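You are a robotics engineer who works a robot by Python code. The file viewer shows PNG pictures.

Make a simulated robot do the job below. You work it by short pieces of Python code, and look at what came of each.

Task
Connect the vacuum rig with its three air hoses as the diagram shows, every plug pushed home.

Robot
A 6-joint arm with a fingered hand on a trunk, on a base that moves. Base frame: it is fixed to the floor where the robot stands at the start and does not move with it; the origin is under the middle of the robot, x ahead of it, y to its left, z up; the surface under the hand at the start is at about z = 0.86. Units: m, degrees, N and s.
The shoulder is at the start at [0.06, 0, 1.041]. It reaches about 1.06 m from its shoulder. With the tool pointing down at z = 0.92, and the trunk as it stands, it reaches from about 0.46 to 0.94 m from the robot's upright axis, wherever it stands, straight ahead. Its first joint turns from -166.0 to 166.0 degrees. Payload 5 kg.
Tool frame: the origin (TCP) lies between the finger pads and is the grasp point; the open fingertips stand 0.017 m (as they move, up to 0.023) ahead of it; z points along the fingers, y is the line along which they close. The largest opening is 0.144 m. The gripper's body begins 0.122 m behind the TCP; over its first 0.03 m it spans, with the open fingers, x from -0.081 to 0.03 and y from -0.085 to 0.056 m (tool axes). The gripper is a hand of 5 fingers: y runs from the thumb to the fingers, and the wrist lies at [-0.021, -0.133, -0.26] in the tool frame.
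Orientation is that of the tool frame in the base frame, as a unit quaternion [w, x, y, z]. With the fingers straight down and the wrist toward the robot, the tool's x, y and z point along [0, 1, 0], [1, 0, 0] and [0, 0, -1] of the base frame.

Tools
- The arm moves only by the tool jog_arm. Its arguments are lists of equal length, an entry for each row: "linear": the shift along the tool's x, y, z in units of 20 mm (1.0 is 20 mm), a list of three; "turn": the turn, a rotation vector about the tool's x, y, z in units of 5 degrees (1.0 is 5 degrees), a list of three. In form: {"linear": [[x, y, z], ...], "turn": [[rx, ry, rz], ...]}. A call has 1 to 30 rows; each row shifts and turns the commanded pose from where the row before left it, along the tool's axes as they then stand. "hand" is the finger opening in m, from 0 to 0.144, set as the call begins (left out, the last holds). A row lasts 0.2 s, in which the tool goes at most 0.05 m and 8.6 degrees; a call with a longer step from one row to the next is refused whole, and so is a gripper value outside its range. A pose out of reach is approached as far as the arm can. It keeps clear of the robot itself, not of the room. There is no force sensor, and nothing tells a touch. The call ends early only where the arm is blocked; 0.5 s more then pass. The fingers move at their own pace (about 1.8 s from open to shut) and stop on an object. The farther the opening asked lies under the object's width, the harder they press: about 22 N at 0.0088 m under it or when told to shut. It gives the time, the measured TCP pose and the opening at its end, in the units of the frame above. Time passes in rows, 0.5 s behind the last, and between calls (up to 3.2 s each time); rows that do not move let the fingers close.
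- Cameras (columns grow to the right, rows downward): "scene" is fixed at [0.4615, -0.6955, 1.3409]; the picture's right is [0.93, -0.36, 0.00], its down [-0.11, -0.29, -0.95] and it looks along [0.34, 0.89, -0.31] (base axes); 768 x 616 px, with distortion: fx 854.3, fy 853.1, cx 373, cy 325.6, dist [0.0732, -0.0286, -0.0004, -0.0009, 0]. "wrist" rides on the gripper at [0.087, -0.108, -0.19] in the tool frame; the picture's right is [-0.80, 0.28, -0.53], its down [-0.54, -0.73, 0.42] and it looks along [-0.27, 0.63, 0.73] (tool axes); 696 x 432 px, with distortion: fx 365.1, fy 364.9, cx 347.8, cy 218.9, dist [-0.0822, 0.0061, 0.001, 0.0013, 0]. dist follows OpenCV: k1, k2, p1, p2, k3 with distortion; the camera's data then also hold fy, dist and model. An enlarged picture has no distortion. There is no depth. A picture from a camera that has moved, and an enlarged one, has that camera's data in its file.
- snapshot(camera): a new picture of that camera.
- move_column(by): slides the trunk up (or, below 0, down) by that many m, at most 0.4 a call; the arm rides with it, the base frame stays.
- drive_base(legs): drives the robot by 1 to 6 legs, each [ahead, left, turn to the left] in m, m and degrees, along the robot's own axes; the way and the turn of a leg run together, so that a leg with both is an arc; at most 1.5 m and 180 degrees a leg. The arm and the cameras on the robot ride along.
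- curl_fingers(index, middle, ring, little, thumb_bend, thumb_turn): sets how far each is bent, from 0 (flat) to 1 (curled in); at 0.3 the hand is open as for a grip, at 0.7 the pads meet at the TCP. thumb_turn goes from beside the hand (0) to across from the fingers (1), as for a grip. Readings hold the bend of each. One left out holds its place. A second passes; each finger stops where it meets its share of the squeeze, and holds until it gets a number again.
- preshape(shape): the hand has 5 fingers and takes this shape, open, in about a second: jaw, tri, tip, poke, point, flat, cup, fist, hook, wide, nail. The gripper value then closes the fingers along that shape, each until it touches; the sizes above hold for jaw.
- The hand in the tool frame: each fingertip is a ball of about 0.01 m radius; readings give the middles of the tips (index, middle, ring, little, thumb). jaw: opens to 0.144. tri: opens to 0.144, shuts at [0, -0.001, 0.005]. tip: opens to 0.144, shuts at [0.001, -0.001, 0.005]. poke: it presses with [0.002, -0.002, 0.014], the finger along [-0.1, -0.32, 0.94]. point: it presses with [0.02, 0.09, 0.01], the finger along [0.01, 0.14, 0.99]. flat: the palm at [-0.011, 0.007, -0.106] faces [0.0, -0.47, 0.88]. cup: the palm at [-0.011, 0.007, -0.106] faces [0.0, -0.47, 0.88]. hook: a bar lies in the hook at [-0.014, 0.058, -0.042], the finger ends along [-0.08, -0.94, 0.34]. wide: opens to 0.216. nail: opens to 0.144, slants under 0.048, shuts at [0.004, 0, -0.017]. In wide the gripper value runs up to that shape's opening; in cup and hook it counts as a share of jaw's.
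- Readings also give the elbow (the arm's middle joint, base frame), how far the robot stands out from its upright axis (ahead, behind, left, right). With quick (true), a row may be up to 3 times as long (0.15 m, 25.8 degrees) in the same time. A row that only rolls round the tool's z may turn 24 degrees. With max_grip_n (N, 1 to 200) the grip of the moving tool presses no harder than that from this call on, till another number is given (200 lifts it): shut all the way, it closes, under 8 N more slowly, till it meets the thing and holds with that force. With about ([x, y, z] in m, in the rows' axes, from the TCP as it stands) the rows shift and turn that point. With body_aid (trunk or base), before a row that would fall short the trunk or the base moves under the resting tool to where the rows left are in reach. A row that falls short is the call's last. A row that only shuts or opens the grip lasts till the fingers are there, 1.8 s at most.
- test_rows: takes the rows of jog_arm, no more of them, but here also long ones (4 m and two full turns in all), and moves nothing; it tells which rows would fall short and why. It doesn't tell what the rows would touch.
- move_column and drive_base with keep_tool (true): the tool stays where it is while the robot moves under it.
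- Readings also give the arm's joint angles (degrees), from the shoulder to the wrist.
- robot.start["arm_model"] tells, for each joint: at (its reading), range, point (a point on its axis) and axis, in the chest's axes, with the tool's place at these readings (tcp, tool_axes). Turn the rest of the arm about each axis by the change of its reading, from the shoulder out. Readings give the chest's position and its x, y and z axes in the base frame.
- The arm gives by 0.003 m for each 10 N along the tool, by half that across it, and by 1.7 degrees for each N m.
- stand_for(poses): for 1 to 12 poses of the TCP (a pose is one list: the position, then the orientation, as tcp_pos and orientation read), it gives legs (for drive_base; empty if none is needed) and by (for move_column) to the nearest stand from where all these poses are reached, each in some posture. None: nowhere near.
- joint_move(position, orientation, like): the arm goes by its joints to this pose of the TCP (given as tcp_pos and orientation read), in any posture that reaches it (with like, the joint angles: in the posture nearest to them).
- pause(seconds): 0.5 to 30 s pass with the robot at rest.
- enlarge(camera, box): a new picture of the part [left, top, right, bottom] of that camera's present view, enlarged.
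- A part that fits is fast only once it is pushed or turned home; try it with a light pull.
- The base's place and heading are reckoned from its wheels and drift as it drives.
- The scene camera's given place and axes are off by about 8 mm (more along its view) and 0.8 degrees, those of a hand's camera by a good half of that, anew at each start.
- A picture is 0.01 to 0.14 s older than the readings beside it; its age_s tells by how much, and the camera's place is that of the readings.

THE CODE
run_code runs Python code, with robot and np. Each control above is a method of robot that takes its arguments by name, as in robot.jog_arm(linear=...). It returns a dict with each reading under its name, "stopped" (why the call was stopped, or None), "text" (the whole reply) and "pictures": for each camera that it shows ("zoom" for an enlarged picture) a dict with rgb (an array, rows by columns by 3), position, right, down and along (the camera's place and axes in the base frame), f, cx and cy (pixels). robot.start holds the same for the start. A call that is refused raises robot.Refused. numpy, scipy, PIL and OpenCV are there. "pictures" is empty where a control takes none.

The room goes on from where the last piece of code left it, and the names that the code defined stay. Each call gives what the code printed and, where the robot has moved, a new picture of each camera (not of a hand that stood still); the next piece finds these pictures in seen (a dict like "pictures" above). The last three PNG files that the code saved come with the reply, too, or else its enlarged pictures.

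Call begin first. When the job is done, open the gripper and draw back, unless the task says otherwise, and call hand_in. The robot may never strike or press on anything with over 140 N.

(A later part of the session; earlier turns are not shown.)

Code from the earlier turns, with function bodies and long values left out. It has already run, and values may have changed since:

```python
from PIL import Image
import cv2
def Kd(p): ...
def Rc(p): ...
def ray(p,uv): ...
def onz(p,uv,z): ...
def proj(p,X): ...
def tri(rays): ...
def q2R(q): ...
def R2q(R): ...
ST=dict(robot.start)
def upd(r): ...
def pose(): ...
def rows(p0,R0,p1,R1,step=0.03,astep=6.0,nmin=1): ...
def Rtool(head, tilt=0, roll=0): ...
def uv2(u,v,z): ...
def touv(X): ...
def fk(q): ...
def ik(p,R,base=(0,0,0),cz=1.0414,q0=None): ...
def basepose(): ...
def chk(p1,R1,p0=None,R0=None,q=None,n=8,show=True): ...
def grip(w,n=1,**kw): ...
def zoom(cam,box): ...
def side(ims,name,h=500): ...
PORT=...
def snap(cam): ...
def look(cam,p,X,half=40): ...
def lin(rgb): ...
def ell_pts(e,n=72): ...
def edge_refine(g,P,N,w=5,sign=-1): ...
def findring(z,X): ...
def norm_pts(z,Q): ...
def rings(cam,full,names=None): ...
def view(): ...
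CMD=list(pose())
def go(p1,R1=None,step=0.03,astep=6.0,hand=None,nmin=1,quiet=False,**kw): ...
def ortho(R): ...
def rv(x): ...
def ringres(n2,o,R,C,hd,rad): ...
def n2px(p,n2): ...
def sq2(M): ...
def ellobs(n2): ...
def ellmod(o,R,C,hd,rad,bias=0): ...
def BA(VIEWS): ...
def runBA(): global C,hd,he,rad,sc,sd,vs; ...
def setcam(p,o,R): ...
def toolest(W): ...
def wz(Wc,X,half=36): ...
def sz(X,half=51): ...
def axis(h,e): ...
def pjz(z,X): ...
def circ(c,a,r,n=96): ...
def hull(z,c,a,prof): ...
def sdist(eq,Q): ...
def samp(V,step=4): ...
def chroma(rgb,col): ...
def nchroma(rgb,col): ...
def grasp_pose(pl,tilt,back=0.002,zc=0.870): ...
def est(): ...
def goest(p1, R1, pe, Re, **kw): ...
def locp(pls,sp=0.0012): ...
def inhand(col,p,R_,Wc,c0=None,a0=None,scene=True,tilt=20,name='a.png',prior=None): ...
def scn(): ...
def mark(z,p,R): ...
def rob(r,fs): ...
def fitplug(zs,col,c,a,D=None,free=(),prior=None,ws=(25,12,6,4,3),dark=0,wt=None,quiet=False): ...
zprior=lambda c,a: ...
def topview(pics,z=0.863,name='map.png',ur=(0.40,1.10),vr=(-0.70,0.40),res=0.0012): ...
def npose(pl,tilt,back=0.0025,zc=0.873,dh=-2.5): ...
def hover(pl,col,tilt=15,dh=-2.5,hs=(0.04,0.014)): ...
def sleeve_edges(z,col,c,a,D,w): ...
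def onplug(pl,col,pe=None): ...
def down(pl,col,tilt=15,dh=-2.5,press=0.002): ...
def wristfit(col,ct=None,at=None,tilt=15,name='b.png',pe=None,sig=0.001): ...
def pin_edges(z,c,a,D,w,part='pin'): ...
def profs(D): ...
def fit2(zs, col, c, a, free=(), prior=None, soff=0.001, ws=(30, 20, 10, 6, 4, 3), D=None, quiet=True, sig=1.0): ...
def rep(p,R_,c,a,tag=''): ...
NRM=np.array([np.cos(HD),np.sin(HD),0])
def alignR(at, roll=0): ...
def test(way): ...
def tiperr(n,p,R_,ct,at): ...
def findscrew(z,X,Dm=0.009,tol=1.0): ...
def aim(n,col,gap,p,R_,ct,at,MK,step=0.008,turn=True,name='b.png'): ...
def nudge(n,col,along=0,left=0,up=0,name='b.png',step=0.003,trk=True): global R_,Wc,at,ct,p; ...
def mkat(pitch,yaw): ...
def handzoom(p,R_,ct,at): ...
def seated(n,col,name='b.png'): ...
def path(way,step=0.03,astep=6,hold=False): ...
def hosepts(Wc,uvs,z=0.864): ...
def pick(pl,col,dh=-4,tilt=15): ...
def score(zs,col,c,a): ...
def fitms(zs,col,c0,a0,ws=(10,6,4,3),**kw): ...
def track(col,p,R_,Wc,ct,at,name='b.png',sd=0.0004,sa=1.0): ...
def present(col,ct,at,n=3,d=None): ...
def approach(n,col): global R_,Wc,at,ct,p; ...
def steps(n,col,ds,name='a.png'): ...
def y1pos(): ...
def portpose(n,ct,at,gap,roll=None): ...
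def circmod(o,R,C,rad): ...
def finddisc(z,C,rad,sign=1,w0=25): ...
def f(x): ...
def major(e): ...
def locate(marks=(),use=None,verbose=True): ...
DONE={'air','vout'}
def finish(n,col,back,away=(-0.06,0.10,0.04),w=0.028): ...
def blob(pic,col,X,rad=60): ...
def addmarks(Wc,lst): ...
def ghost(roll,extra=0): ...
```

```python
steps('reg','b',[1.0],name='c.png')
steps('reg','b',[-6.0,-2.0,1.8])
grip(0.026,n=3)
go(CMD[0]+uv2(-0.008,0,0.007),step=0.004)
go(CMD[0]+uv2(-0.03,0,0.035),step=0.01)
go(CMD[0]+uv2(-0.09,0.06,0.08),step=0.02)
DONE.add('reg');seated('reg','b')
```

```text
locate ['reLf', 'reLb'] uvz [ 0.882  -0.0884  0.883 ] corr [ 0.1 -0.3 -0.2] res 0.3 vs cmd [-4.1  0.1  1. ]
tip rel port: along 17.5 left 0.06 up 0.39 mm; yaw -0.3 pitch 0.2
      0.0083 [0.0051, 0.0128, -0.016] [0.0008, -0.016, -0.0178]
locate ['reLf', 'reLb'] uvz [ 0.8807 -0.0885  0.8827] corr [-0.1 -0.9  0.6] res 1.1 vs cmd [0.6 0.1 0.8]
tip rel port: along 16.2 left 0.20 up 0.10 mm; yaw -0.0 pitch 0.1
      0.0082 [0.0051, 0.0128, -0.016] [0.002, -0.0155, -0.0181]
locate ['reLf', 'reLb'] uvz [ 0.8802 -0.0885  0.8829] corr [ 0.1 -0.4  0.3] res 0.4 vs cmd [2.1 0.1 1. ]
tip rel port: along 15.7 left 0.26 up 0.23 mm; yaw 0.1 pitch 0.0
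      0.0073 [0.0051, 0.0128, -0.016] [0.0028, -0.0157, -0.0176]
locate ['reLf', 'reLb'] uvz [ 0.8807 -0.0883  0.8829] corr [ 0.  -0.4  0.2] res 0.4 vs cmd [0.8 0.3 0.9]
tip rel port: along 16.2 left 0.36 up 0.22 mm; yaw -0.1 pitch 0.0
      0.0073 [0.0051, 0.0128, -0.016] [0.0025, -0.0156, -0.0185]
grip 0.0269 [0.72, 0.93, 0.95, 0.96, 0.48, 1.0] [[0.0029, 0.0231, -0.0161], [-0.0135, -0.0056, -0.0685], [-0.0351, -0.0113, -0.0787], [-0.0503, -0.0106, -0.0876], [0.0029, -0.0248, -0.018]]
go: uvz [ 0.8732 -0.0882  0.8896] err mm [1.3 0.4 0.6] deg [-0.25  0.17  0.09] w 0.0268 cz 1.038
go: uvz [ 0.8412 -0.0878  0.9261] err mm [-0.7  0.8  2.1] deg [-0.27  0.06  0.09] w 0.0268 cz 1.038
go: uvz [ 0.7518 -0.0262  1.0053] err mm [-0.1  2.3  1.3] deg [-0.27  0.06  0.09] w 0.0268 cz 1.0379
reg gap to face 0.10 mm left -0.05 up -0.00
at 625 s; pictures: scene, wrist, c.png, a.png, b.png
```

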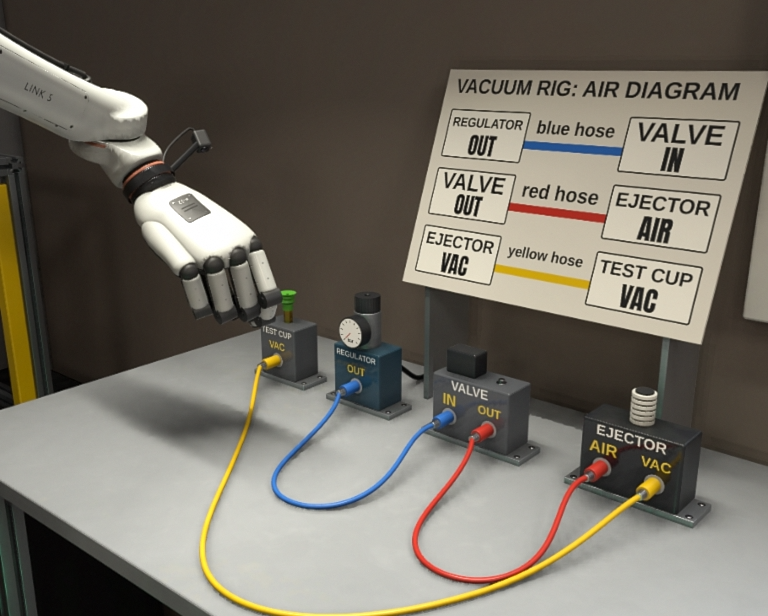

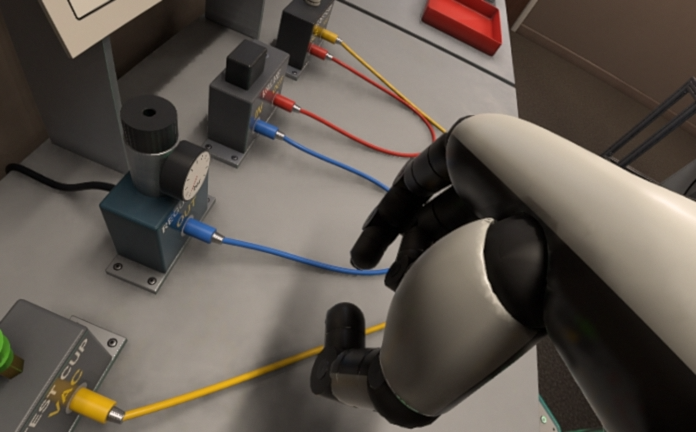

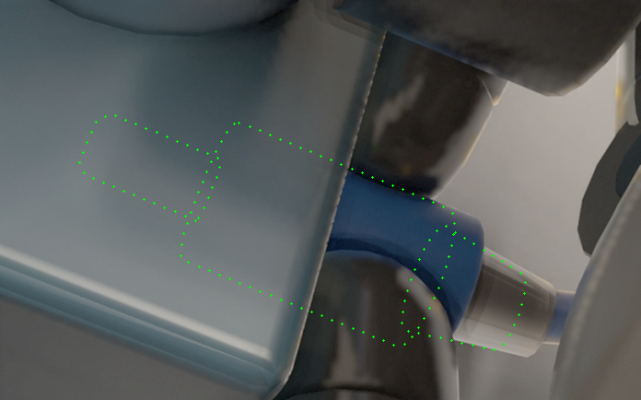

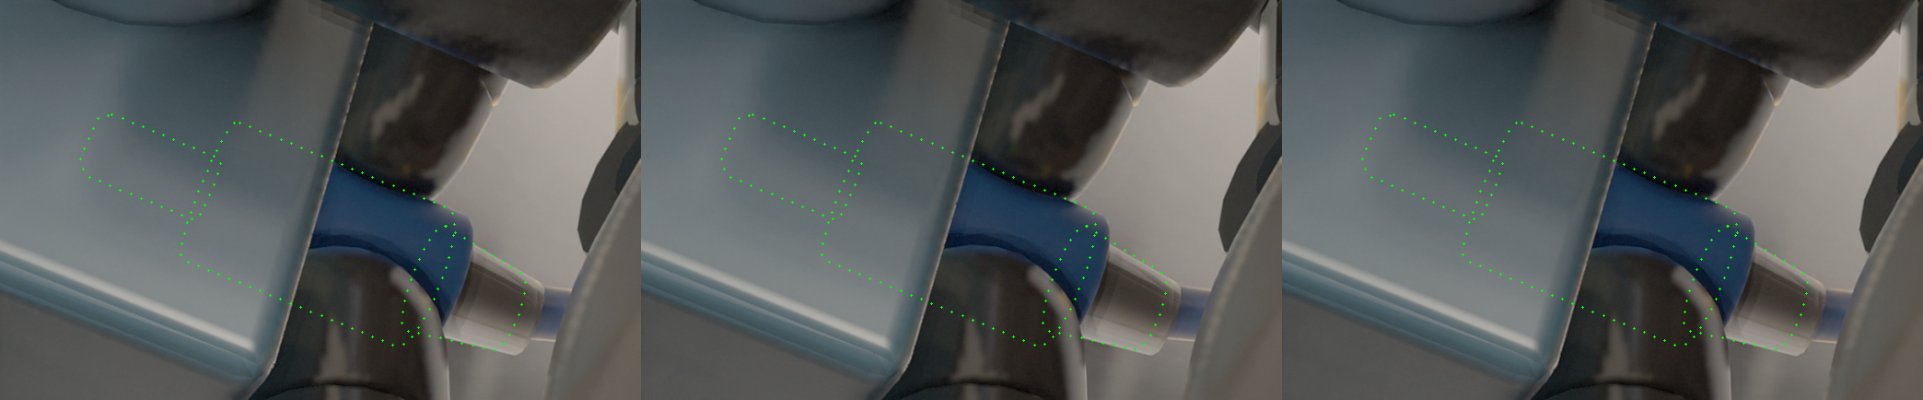

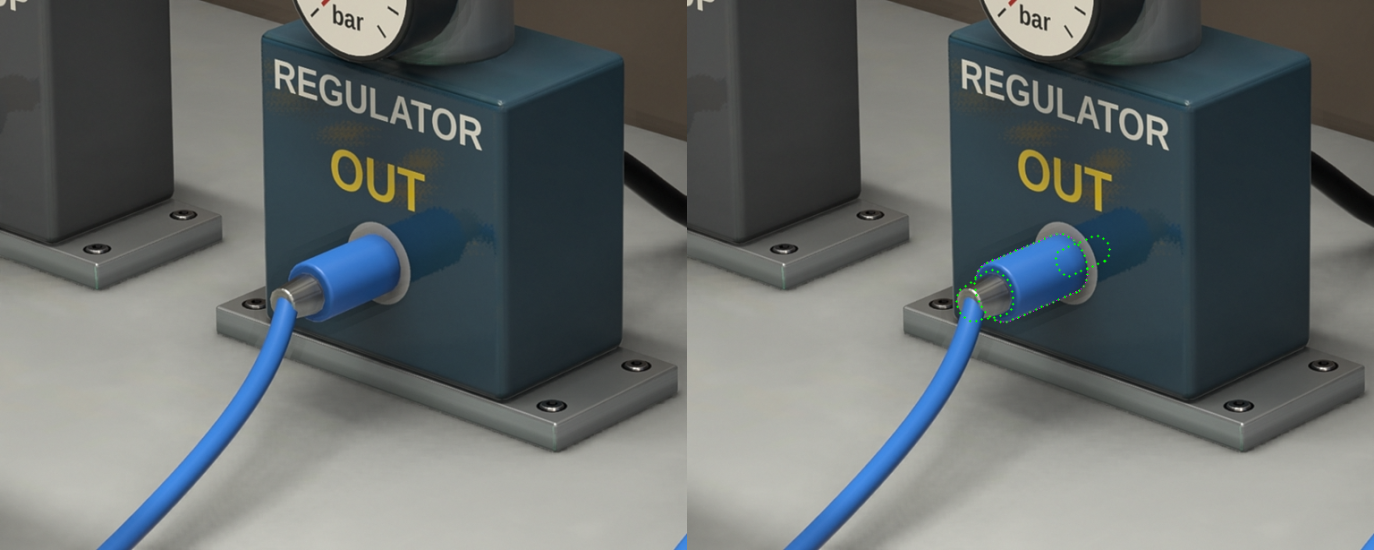

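```python
cols={'cup':'y','reg':'b','vin':'b','vout':'r','air':'r','vac':'y'}
for n,c_ in cols.items(): seated(n,c_,name=None)
A=[]
def look(ns):
    upd(robot.pause(seconds=0.5));p,R_,Wc=est();print(touv(Wc['position']))
    for n in ns:
        X=PORT[n]-NRM*0.01;z=wz(Wc,X);u,v=proj(z,X)[0].astype(int);im=z['rgb']
        h,w=im.shape[:2];u=int(np.clip(u,150,w-150));v=int(np.clip(v,110,h-110))
        im=cv2.resize(im[v-110:v+110,u-150:u+150],None,fx=2,fy=2,interpolation=cv2.INTER_CUBIC).copy()
        cv2.putText(im,n,(8,28),0,1,(0,255,0),2);A.append(im)
path([(uv2(0.805,0.03,1.0),Rtool(30,14))],step=0.02);look(['cup','reg'])
path([(uv2(0.78,-0.18,1.0),Rtool(30,14)),(uv2(0.815,-0.24,0.99),Rtool(30,14))],step=0.02);look(['vin','vout'])
path([(uv2(0.815,-0.43,0.99),Rtool(30,14))],step=0.02);look(['air','vac'])
Image.fromarray(np.vstack([np.hstack(A[:3]),np.hstack(A[3:])])).save('a.png')
```

```text
cup gap to face 0.31 mm left -0.03 up -0.02
reg gap to face 0.10 mm left -0.05 up -0.00
vin gap to face -0.08 mm left -0.13 up -0.11
vout gap to face 0.44 mm left -0.04 up 0.04
air gap to face 0.38 mm left 0.14 up 0.20
vac gap to face 0.59 mm left 0.05 up 0.10
  ik [-26.  27.   0.  81. -69.  95.  99.] 0.0
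go: uvz [0.8043 0.0331 1.0012] err mm [-0.7  3.1  1.2] deg [ 0.33  0.13 -0.07] w 0.0268 cz 1.038
[0.8379 0.1398 1.208 ]
Traceback (most recent call last):
  File "code138", line 11, in <module>
    path([(uv2(0.805,0.03,1.0),Rtool(30,14))],step=0.02);look(['cup','reg'])
                                                         ~~~~^^^^^^^^^^^^^^^
  File "code138", line 7, in look
    X=PORT[n]-NRM*0.01;z=wz(Wc,X);u,v=proj(z,X)[0].astype(int);im=z['rgb']
                         ~~^^^^^^
  File "code14", line 28, in wz
    def wz(Wc,X,half=36): return setcam(look('wrist',Wc,X,half),Wc['position'],Rc(Wc))
                                        ~~~~^^^^^^^^^^^^^^^^^^^
TypeError: look() takes 1 positional argument but 4 were given
at 626 s; pictures: scene, wrist, 1721_zoom.png, 1722_zoom.png, 1723_zoom.png
```

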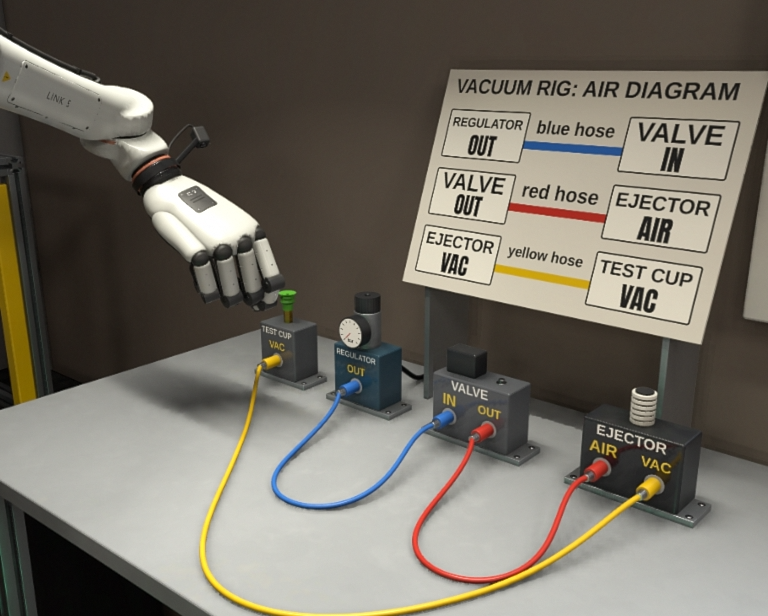

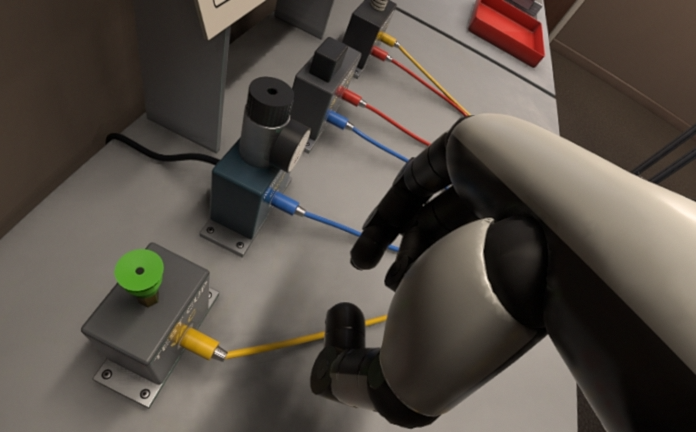

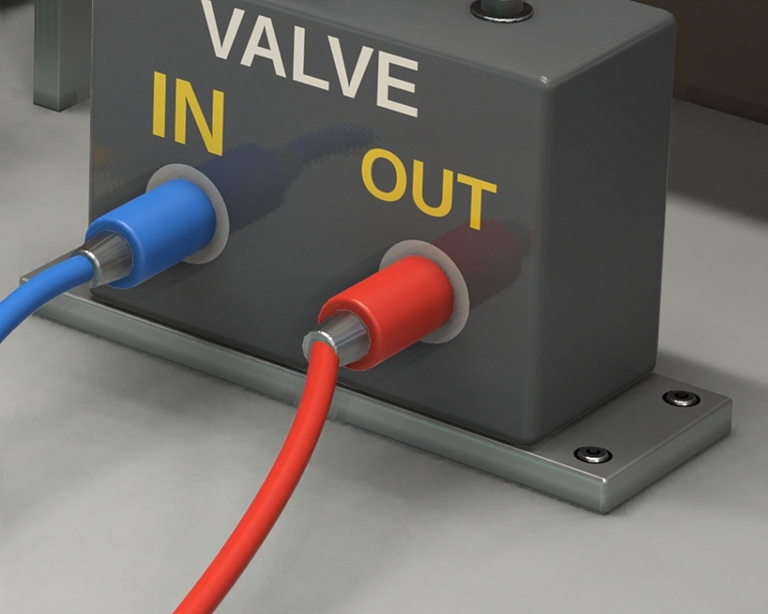

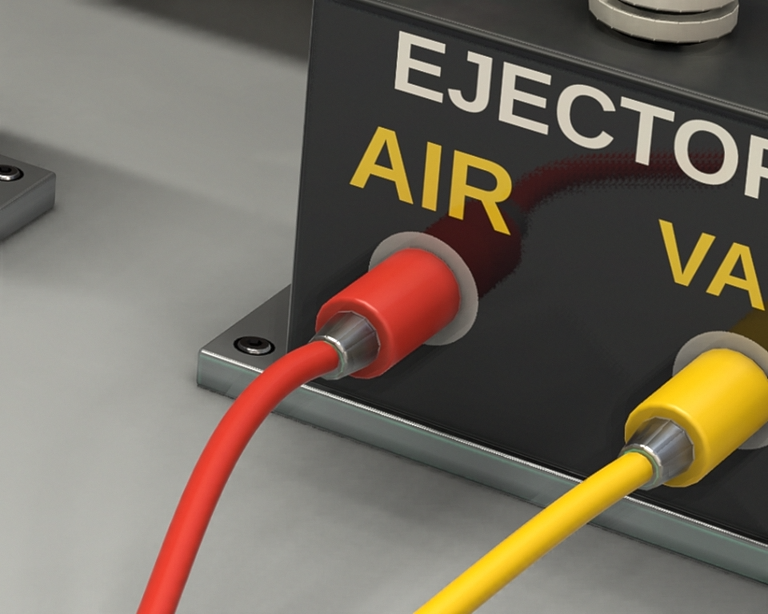

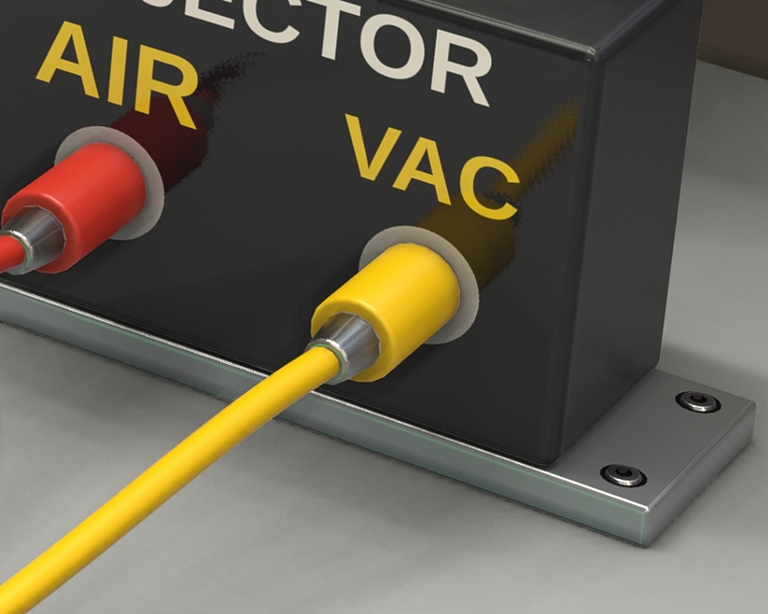

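```python
A=[]
def graze(ns):
    upd(robot.pause(seconds=0.5));p,R_,Wc=est();print(touv(Wc['position']))
    for n in ns:
        u,v=proj(Wc,PORT[n]-NRM*0.01)[0]
        z=robot.enlarge(camera='wrist',box=[int(u-40),int(v-25),int(u+40),int(v+25)])['pictures']['zoom']
        im=cv2.resize(z['rgb'],(600,372)).copy();cv2.putText(im,n,(8,28),0,1,(0,255,0),2);A.append(im)
graze(['cup','reg'])
path([(uv2(0.77,0.0,1.0),Rtool(30,14)),(uv2(0.77,-0.2,1.0),Rtool(30,14)),(uv2(0.81,-0.26,0.99),Rtool(30,14))],step=0.02);graze(['vin','vout'])
path([(uv2(0.815,-0.45,0.99),Rtool(30,14))],step=0.02);graze(['air','vac'])
Image.fromarray(np.vstack([np.hstack(A[:3]),np.hstack(A[3:])])).save('a.png')
```

```text
[0.8381 0.1399 1.2079]
  ik [-24.  20.   0.  91. -67.  91. 102.] 0.0
  ik [ -3.  13.   0. 101. -64.  72.  95.] 0.0
  ik [  3.  19.   0.  93. -62.  68.  91.] 0.0
go: uvz [0.7718 0.002  1.0011] err mm [1.8 2.  1.1] deg [ 0.4  -0.    0.05] w 0.0268 cz 1.038
go: uvz [ 0.7709 -0.1989  0.9994] err mm [ 0.9  1.1 -0.6] deg [0.37 0.35 0.05] w 0.0268 cz 1.038
go: uvz [ 0.8113 -0.2597  0.9915] err mm [1.3 0.3 1.5] deg [0.23 0.27 0.03] w 0.0268 cz 1.038
[ 0.846 -0.152  1.197]
  ik [ 22.  27.   0.  82. -54.  57.  75.] 0.0
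go: uvz [ 0.8155 -0.4505  0.9922] err mm [ 0.5 -0.5  2.2] deg [ 0.35  0.24 -0.06] w 0.0268 cz 1.0401
[ 0.8492 -0.3425  1.1982]
at 635 s; pictures: scene, wrist, a.png
```

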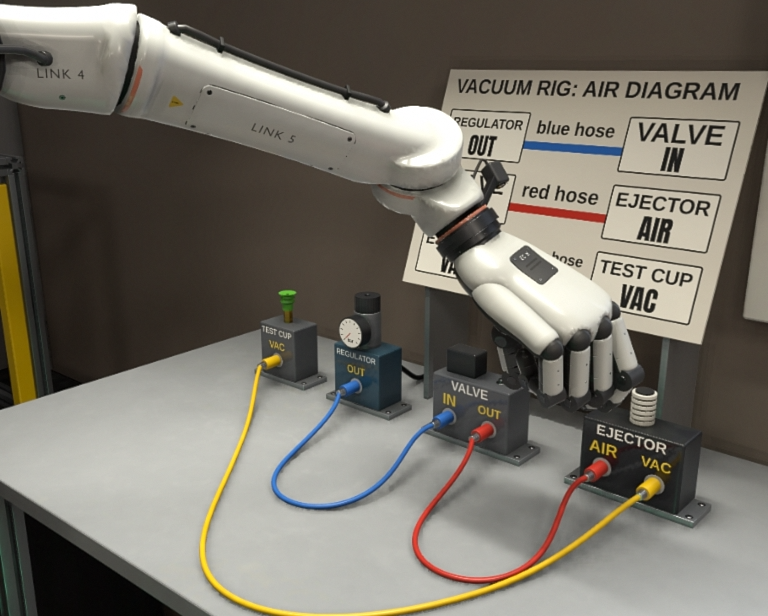

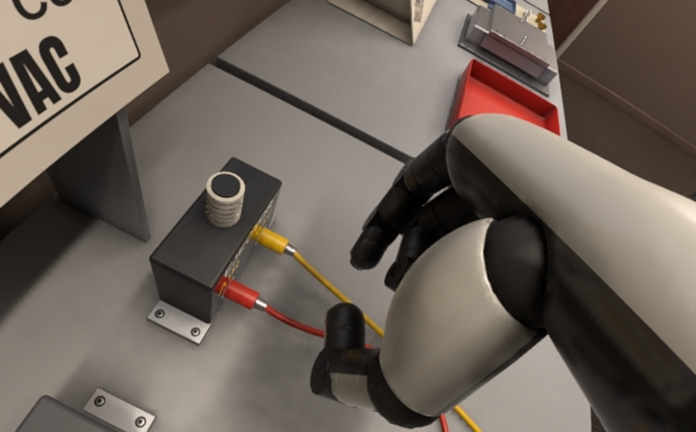

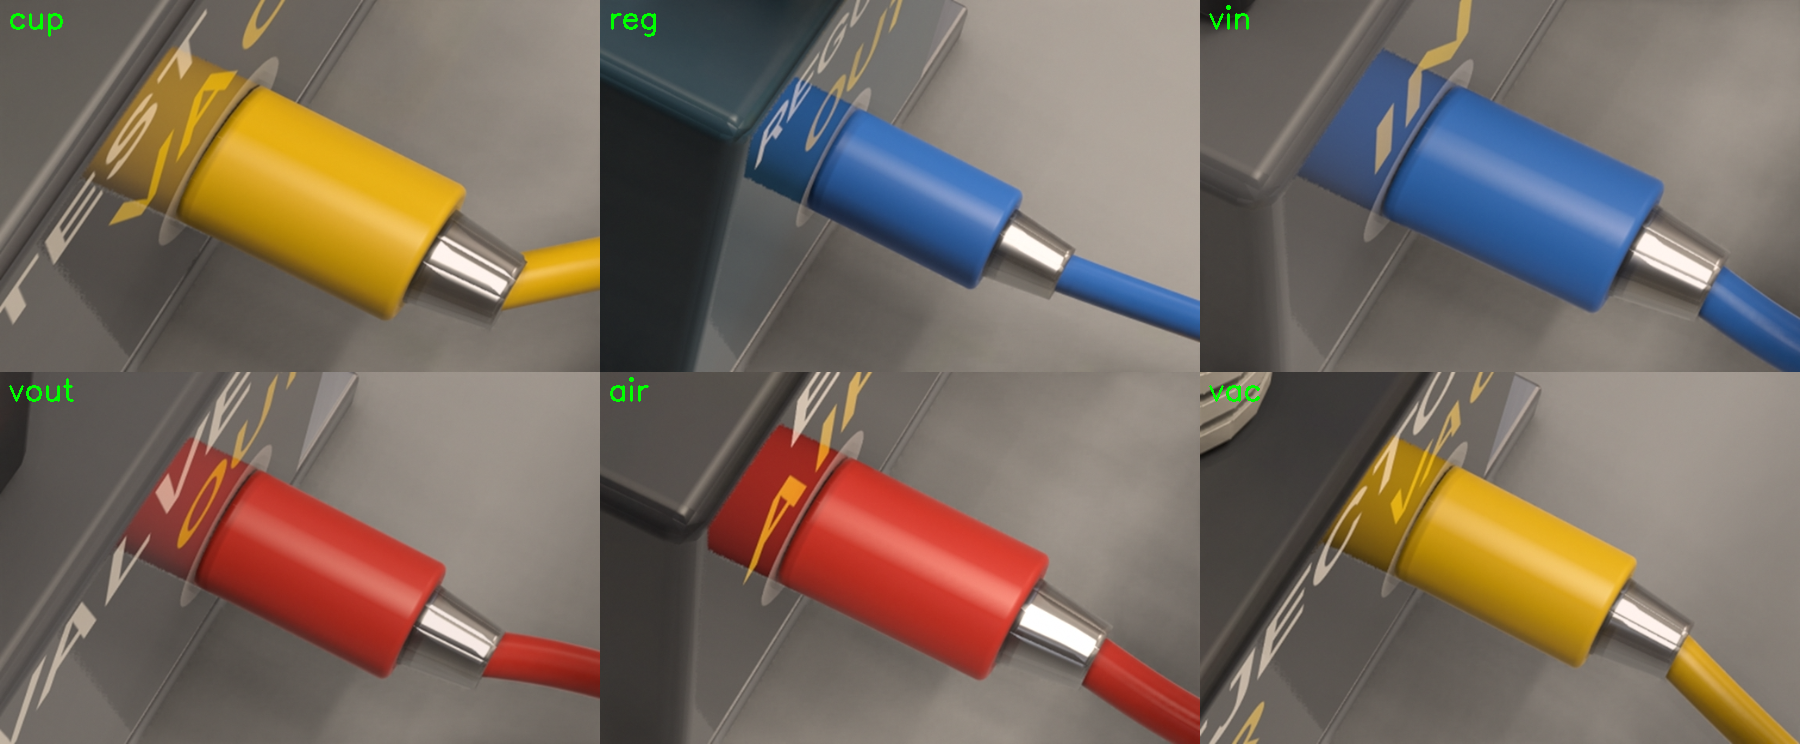

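```python
path([(uv2(0.72,-0.35,1.04),Rtool(30,10)),(uv2(0.60,-0.05,1.10),Rtool(35,5))],step=0.025)
grip(0.12,n=8)
upd(robot.pause(seconds=2))
print(ST['gripper_width'],touv(pose()[0]))
z=robot.enlarge(camera='scene',box=[190,50,768,616])['pictures']['zoom'];Image.fromarray(z['rgb']).save('a.png')
```

```text
ik [ 14.   8.   0. 100. -58.  67.  76.] 0.0
  ik [-26.  -8.   0. 108. -71. 107.  80.] 0.0
go: uvz [ 0.7191 -0.3476  1.0415] err mm [-0.9  2.4  1.5] deg [-0.43 -0.11 -0.12] w 0.0268 cz 1.0389
go: uvz [ 0.5989 -0.0499  1.1016] err mm [-1.1  0.1  1.6] deg [-0.05  0.32 -0.42] w 0.0268 cz 1.0389
grip 0.1223 [0.36, 0.93, 0.95, 0.96, 0.36, 0.98] [[-0.0002, 0.0699, 0.0059], [-0.0132, -0.0055, -0.0673], [-0.0351, -0.0113, -0.0787], [-0.0506, -0.0104, -0.0869], [0.0, -0.0724, 0.0055]]
0.1223 [ 0.599  -0.0499  1.1015]
at 645 s; pictures: scene, wrist, a.png
```

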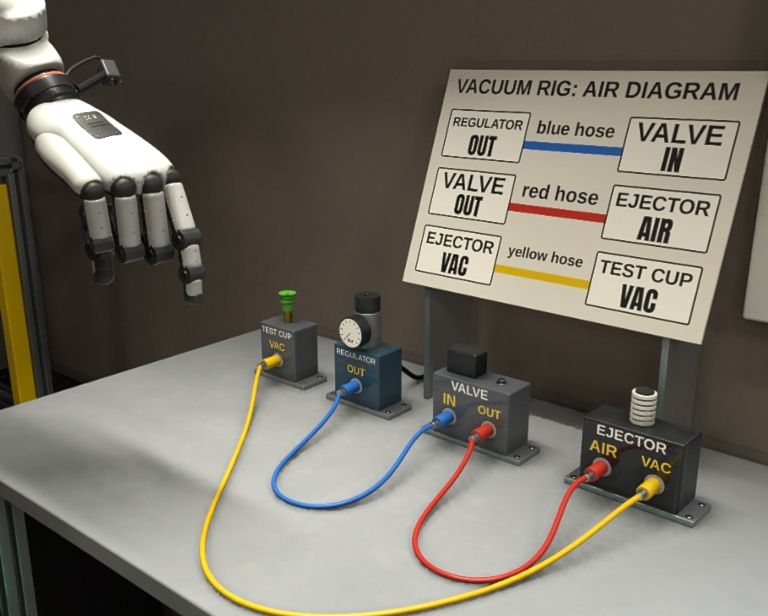

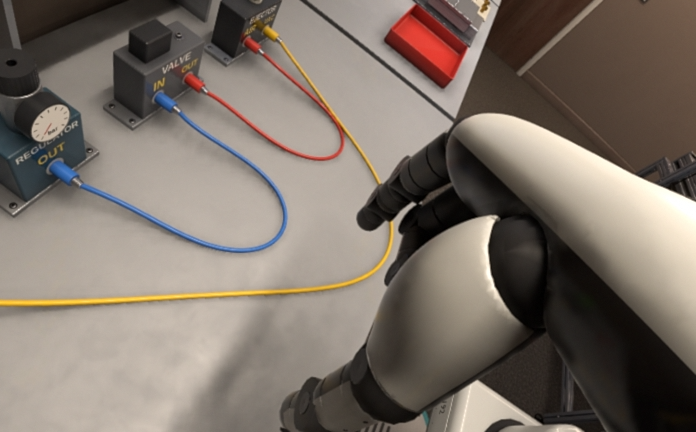

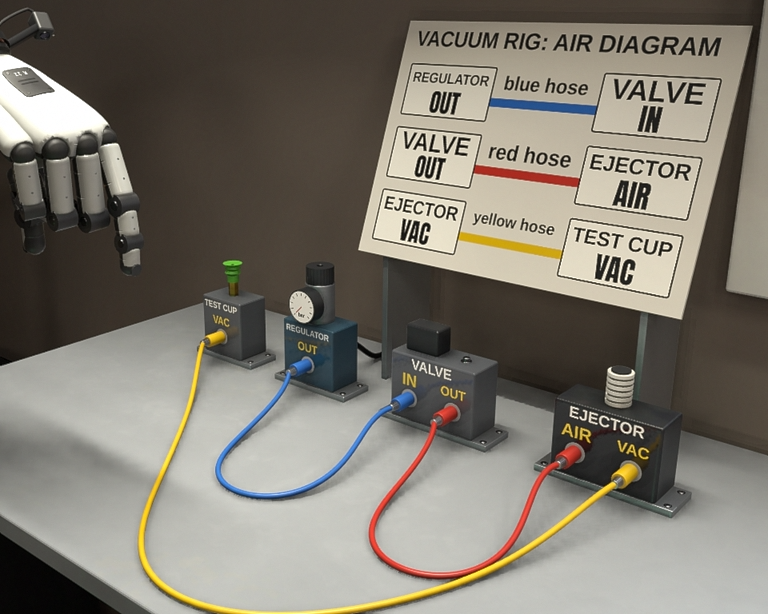

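Request:
hand_in()

```text
Handed in.
```

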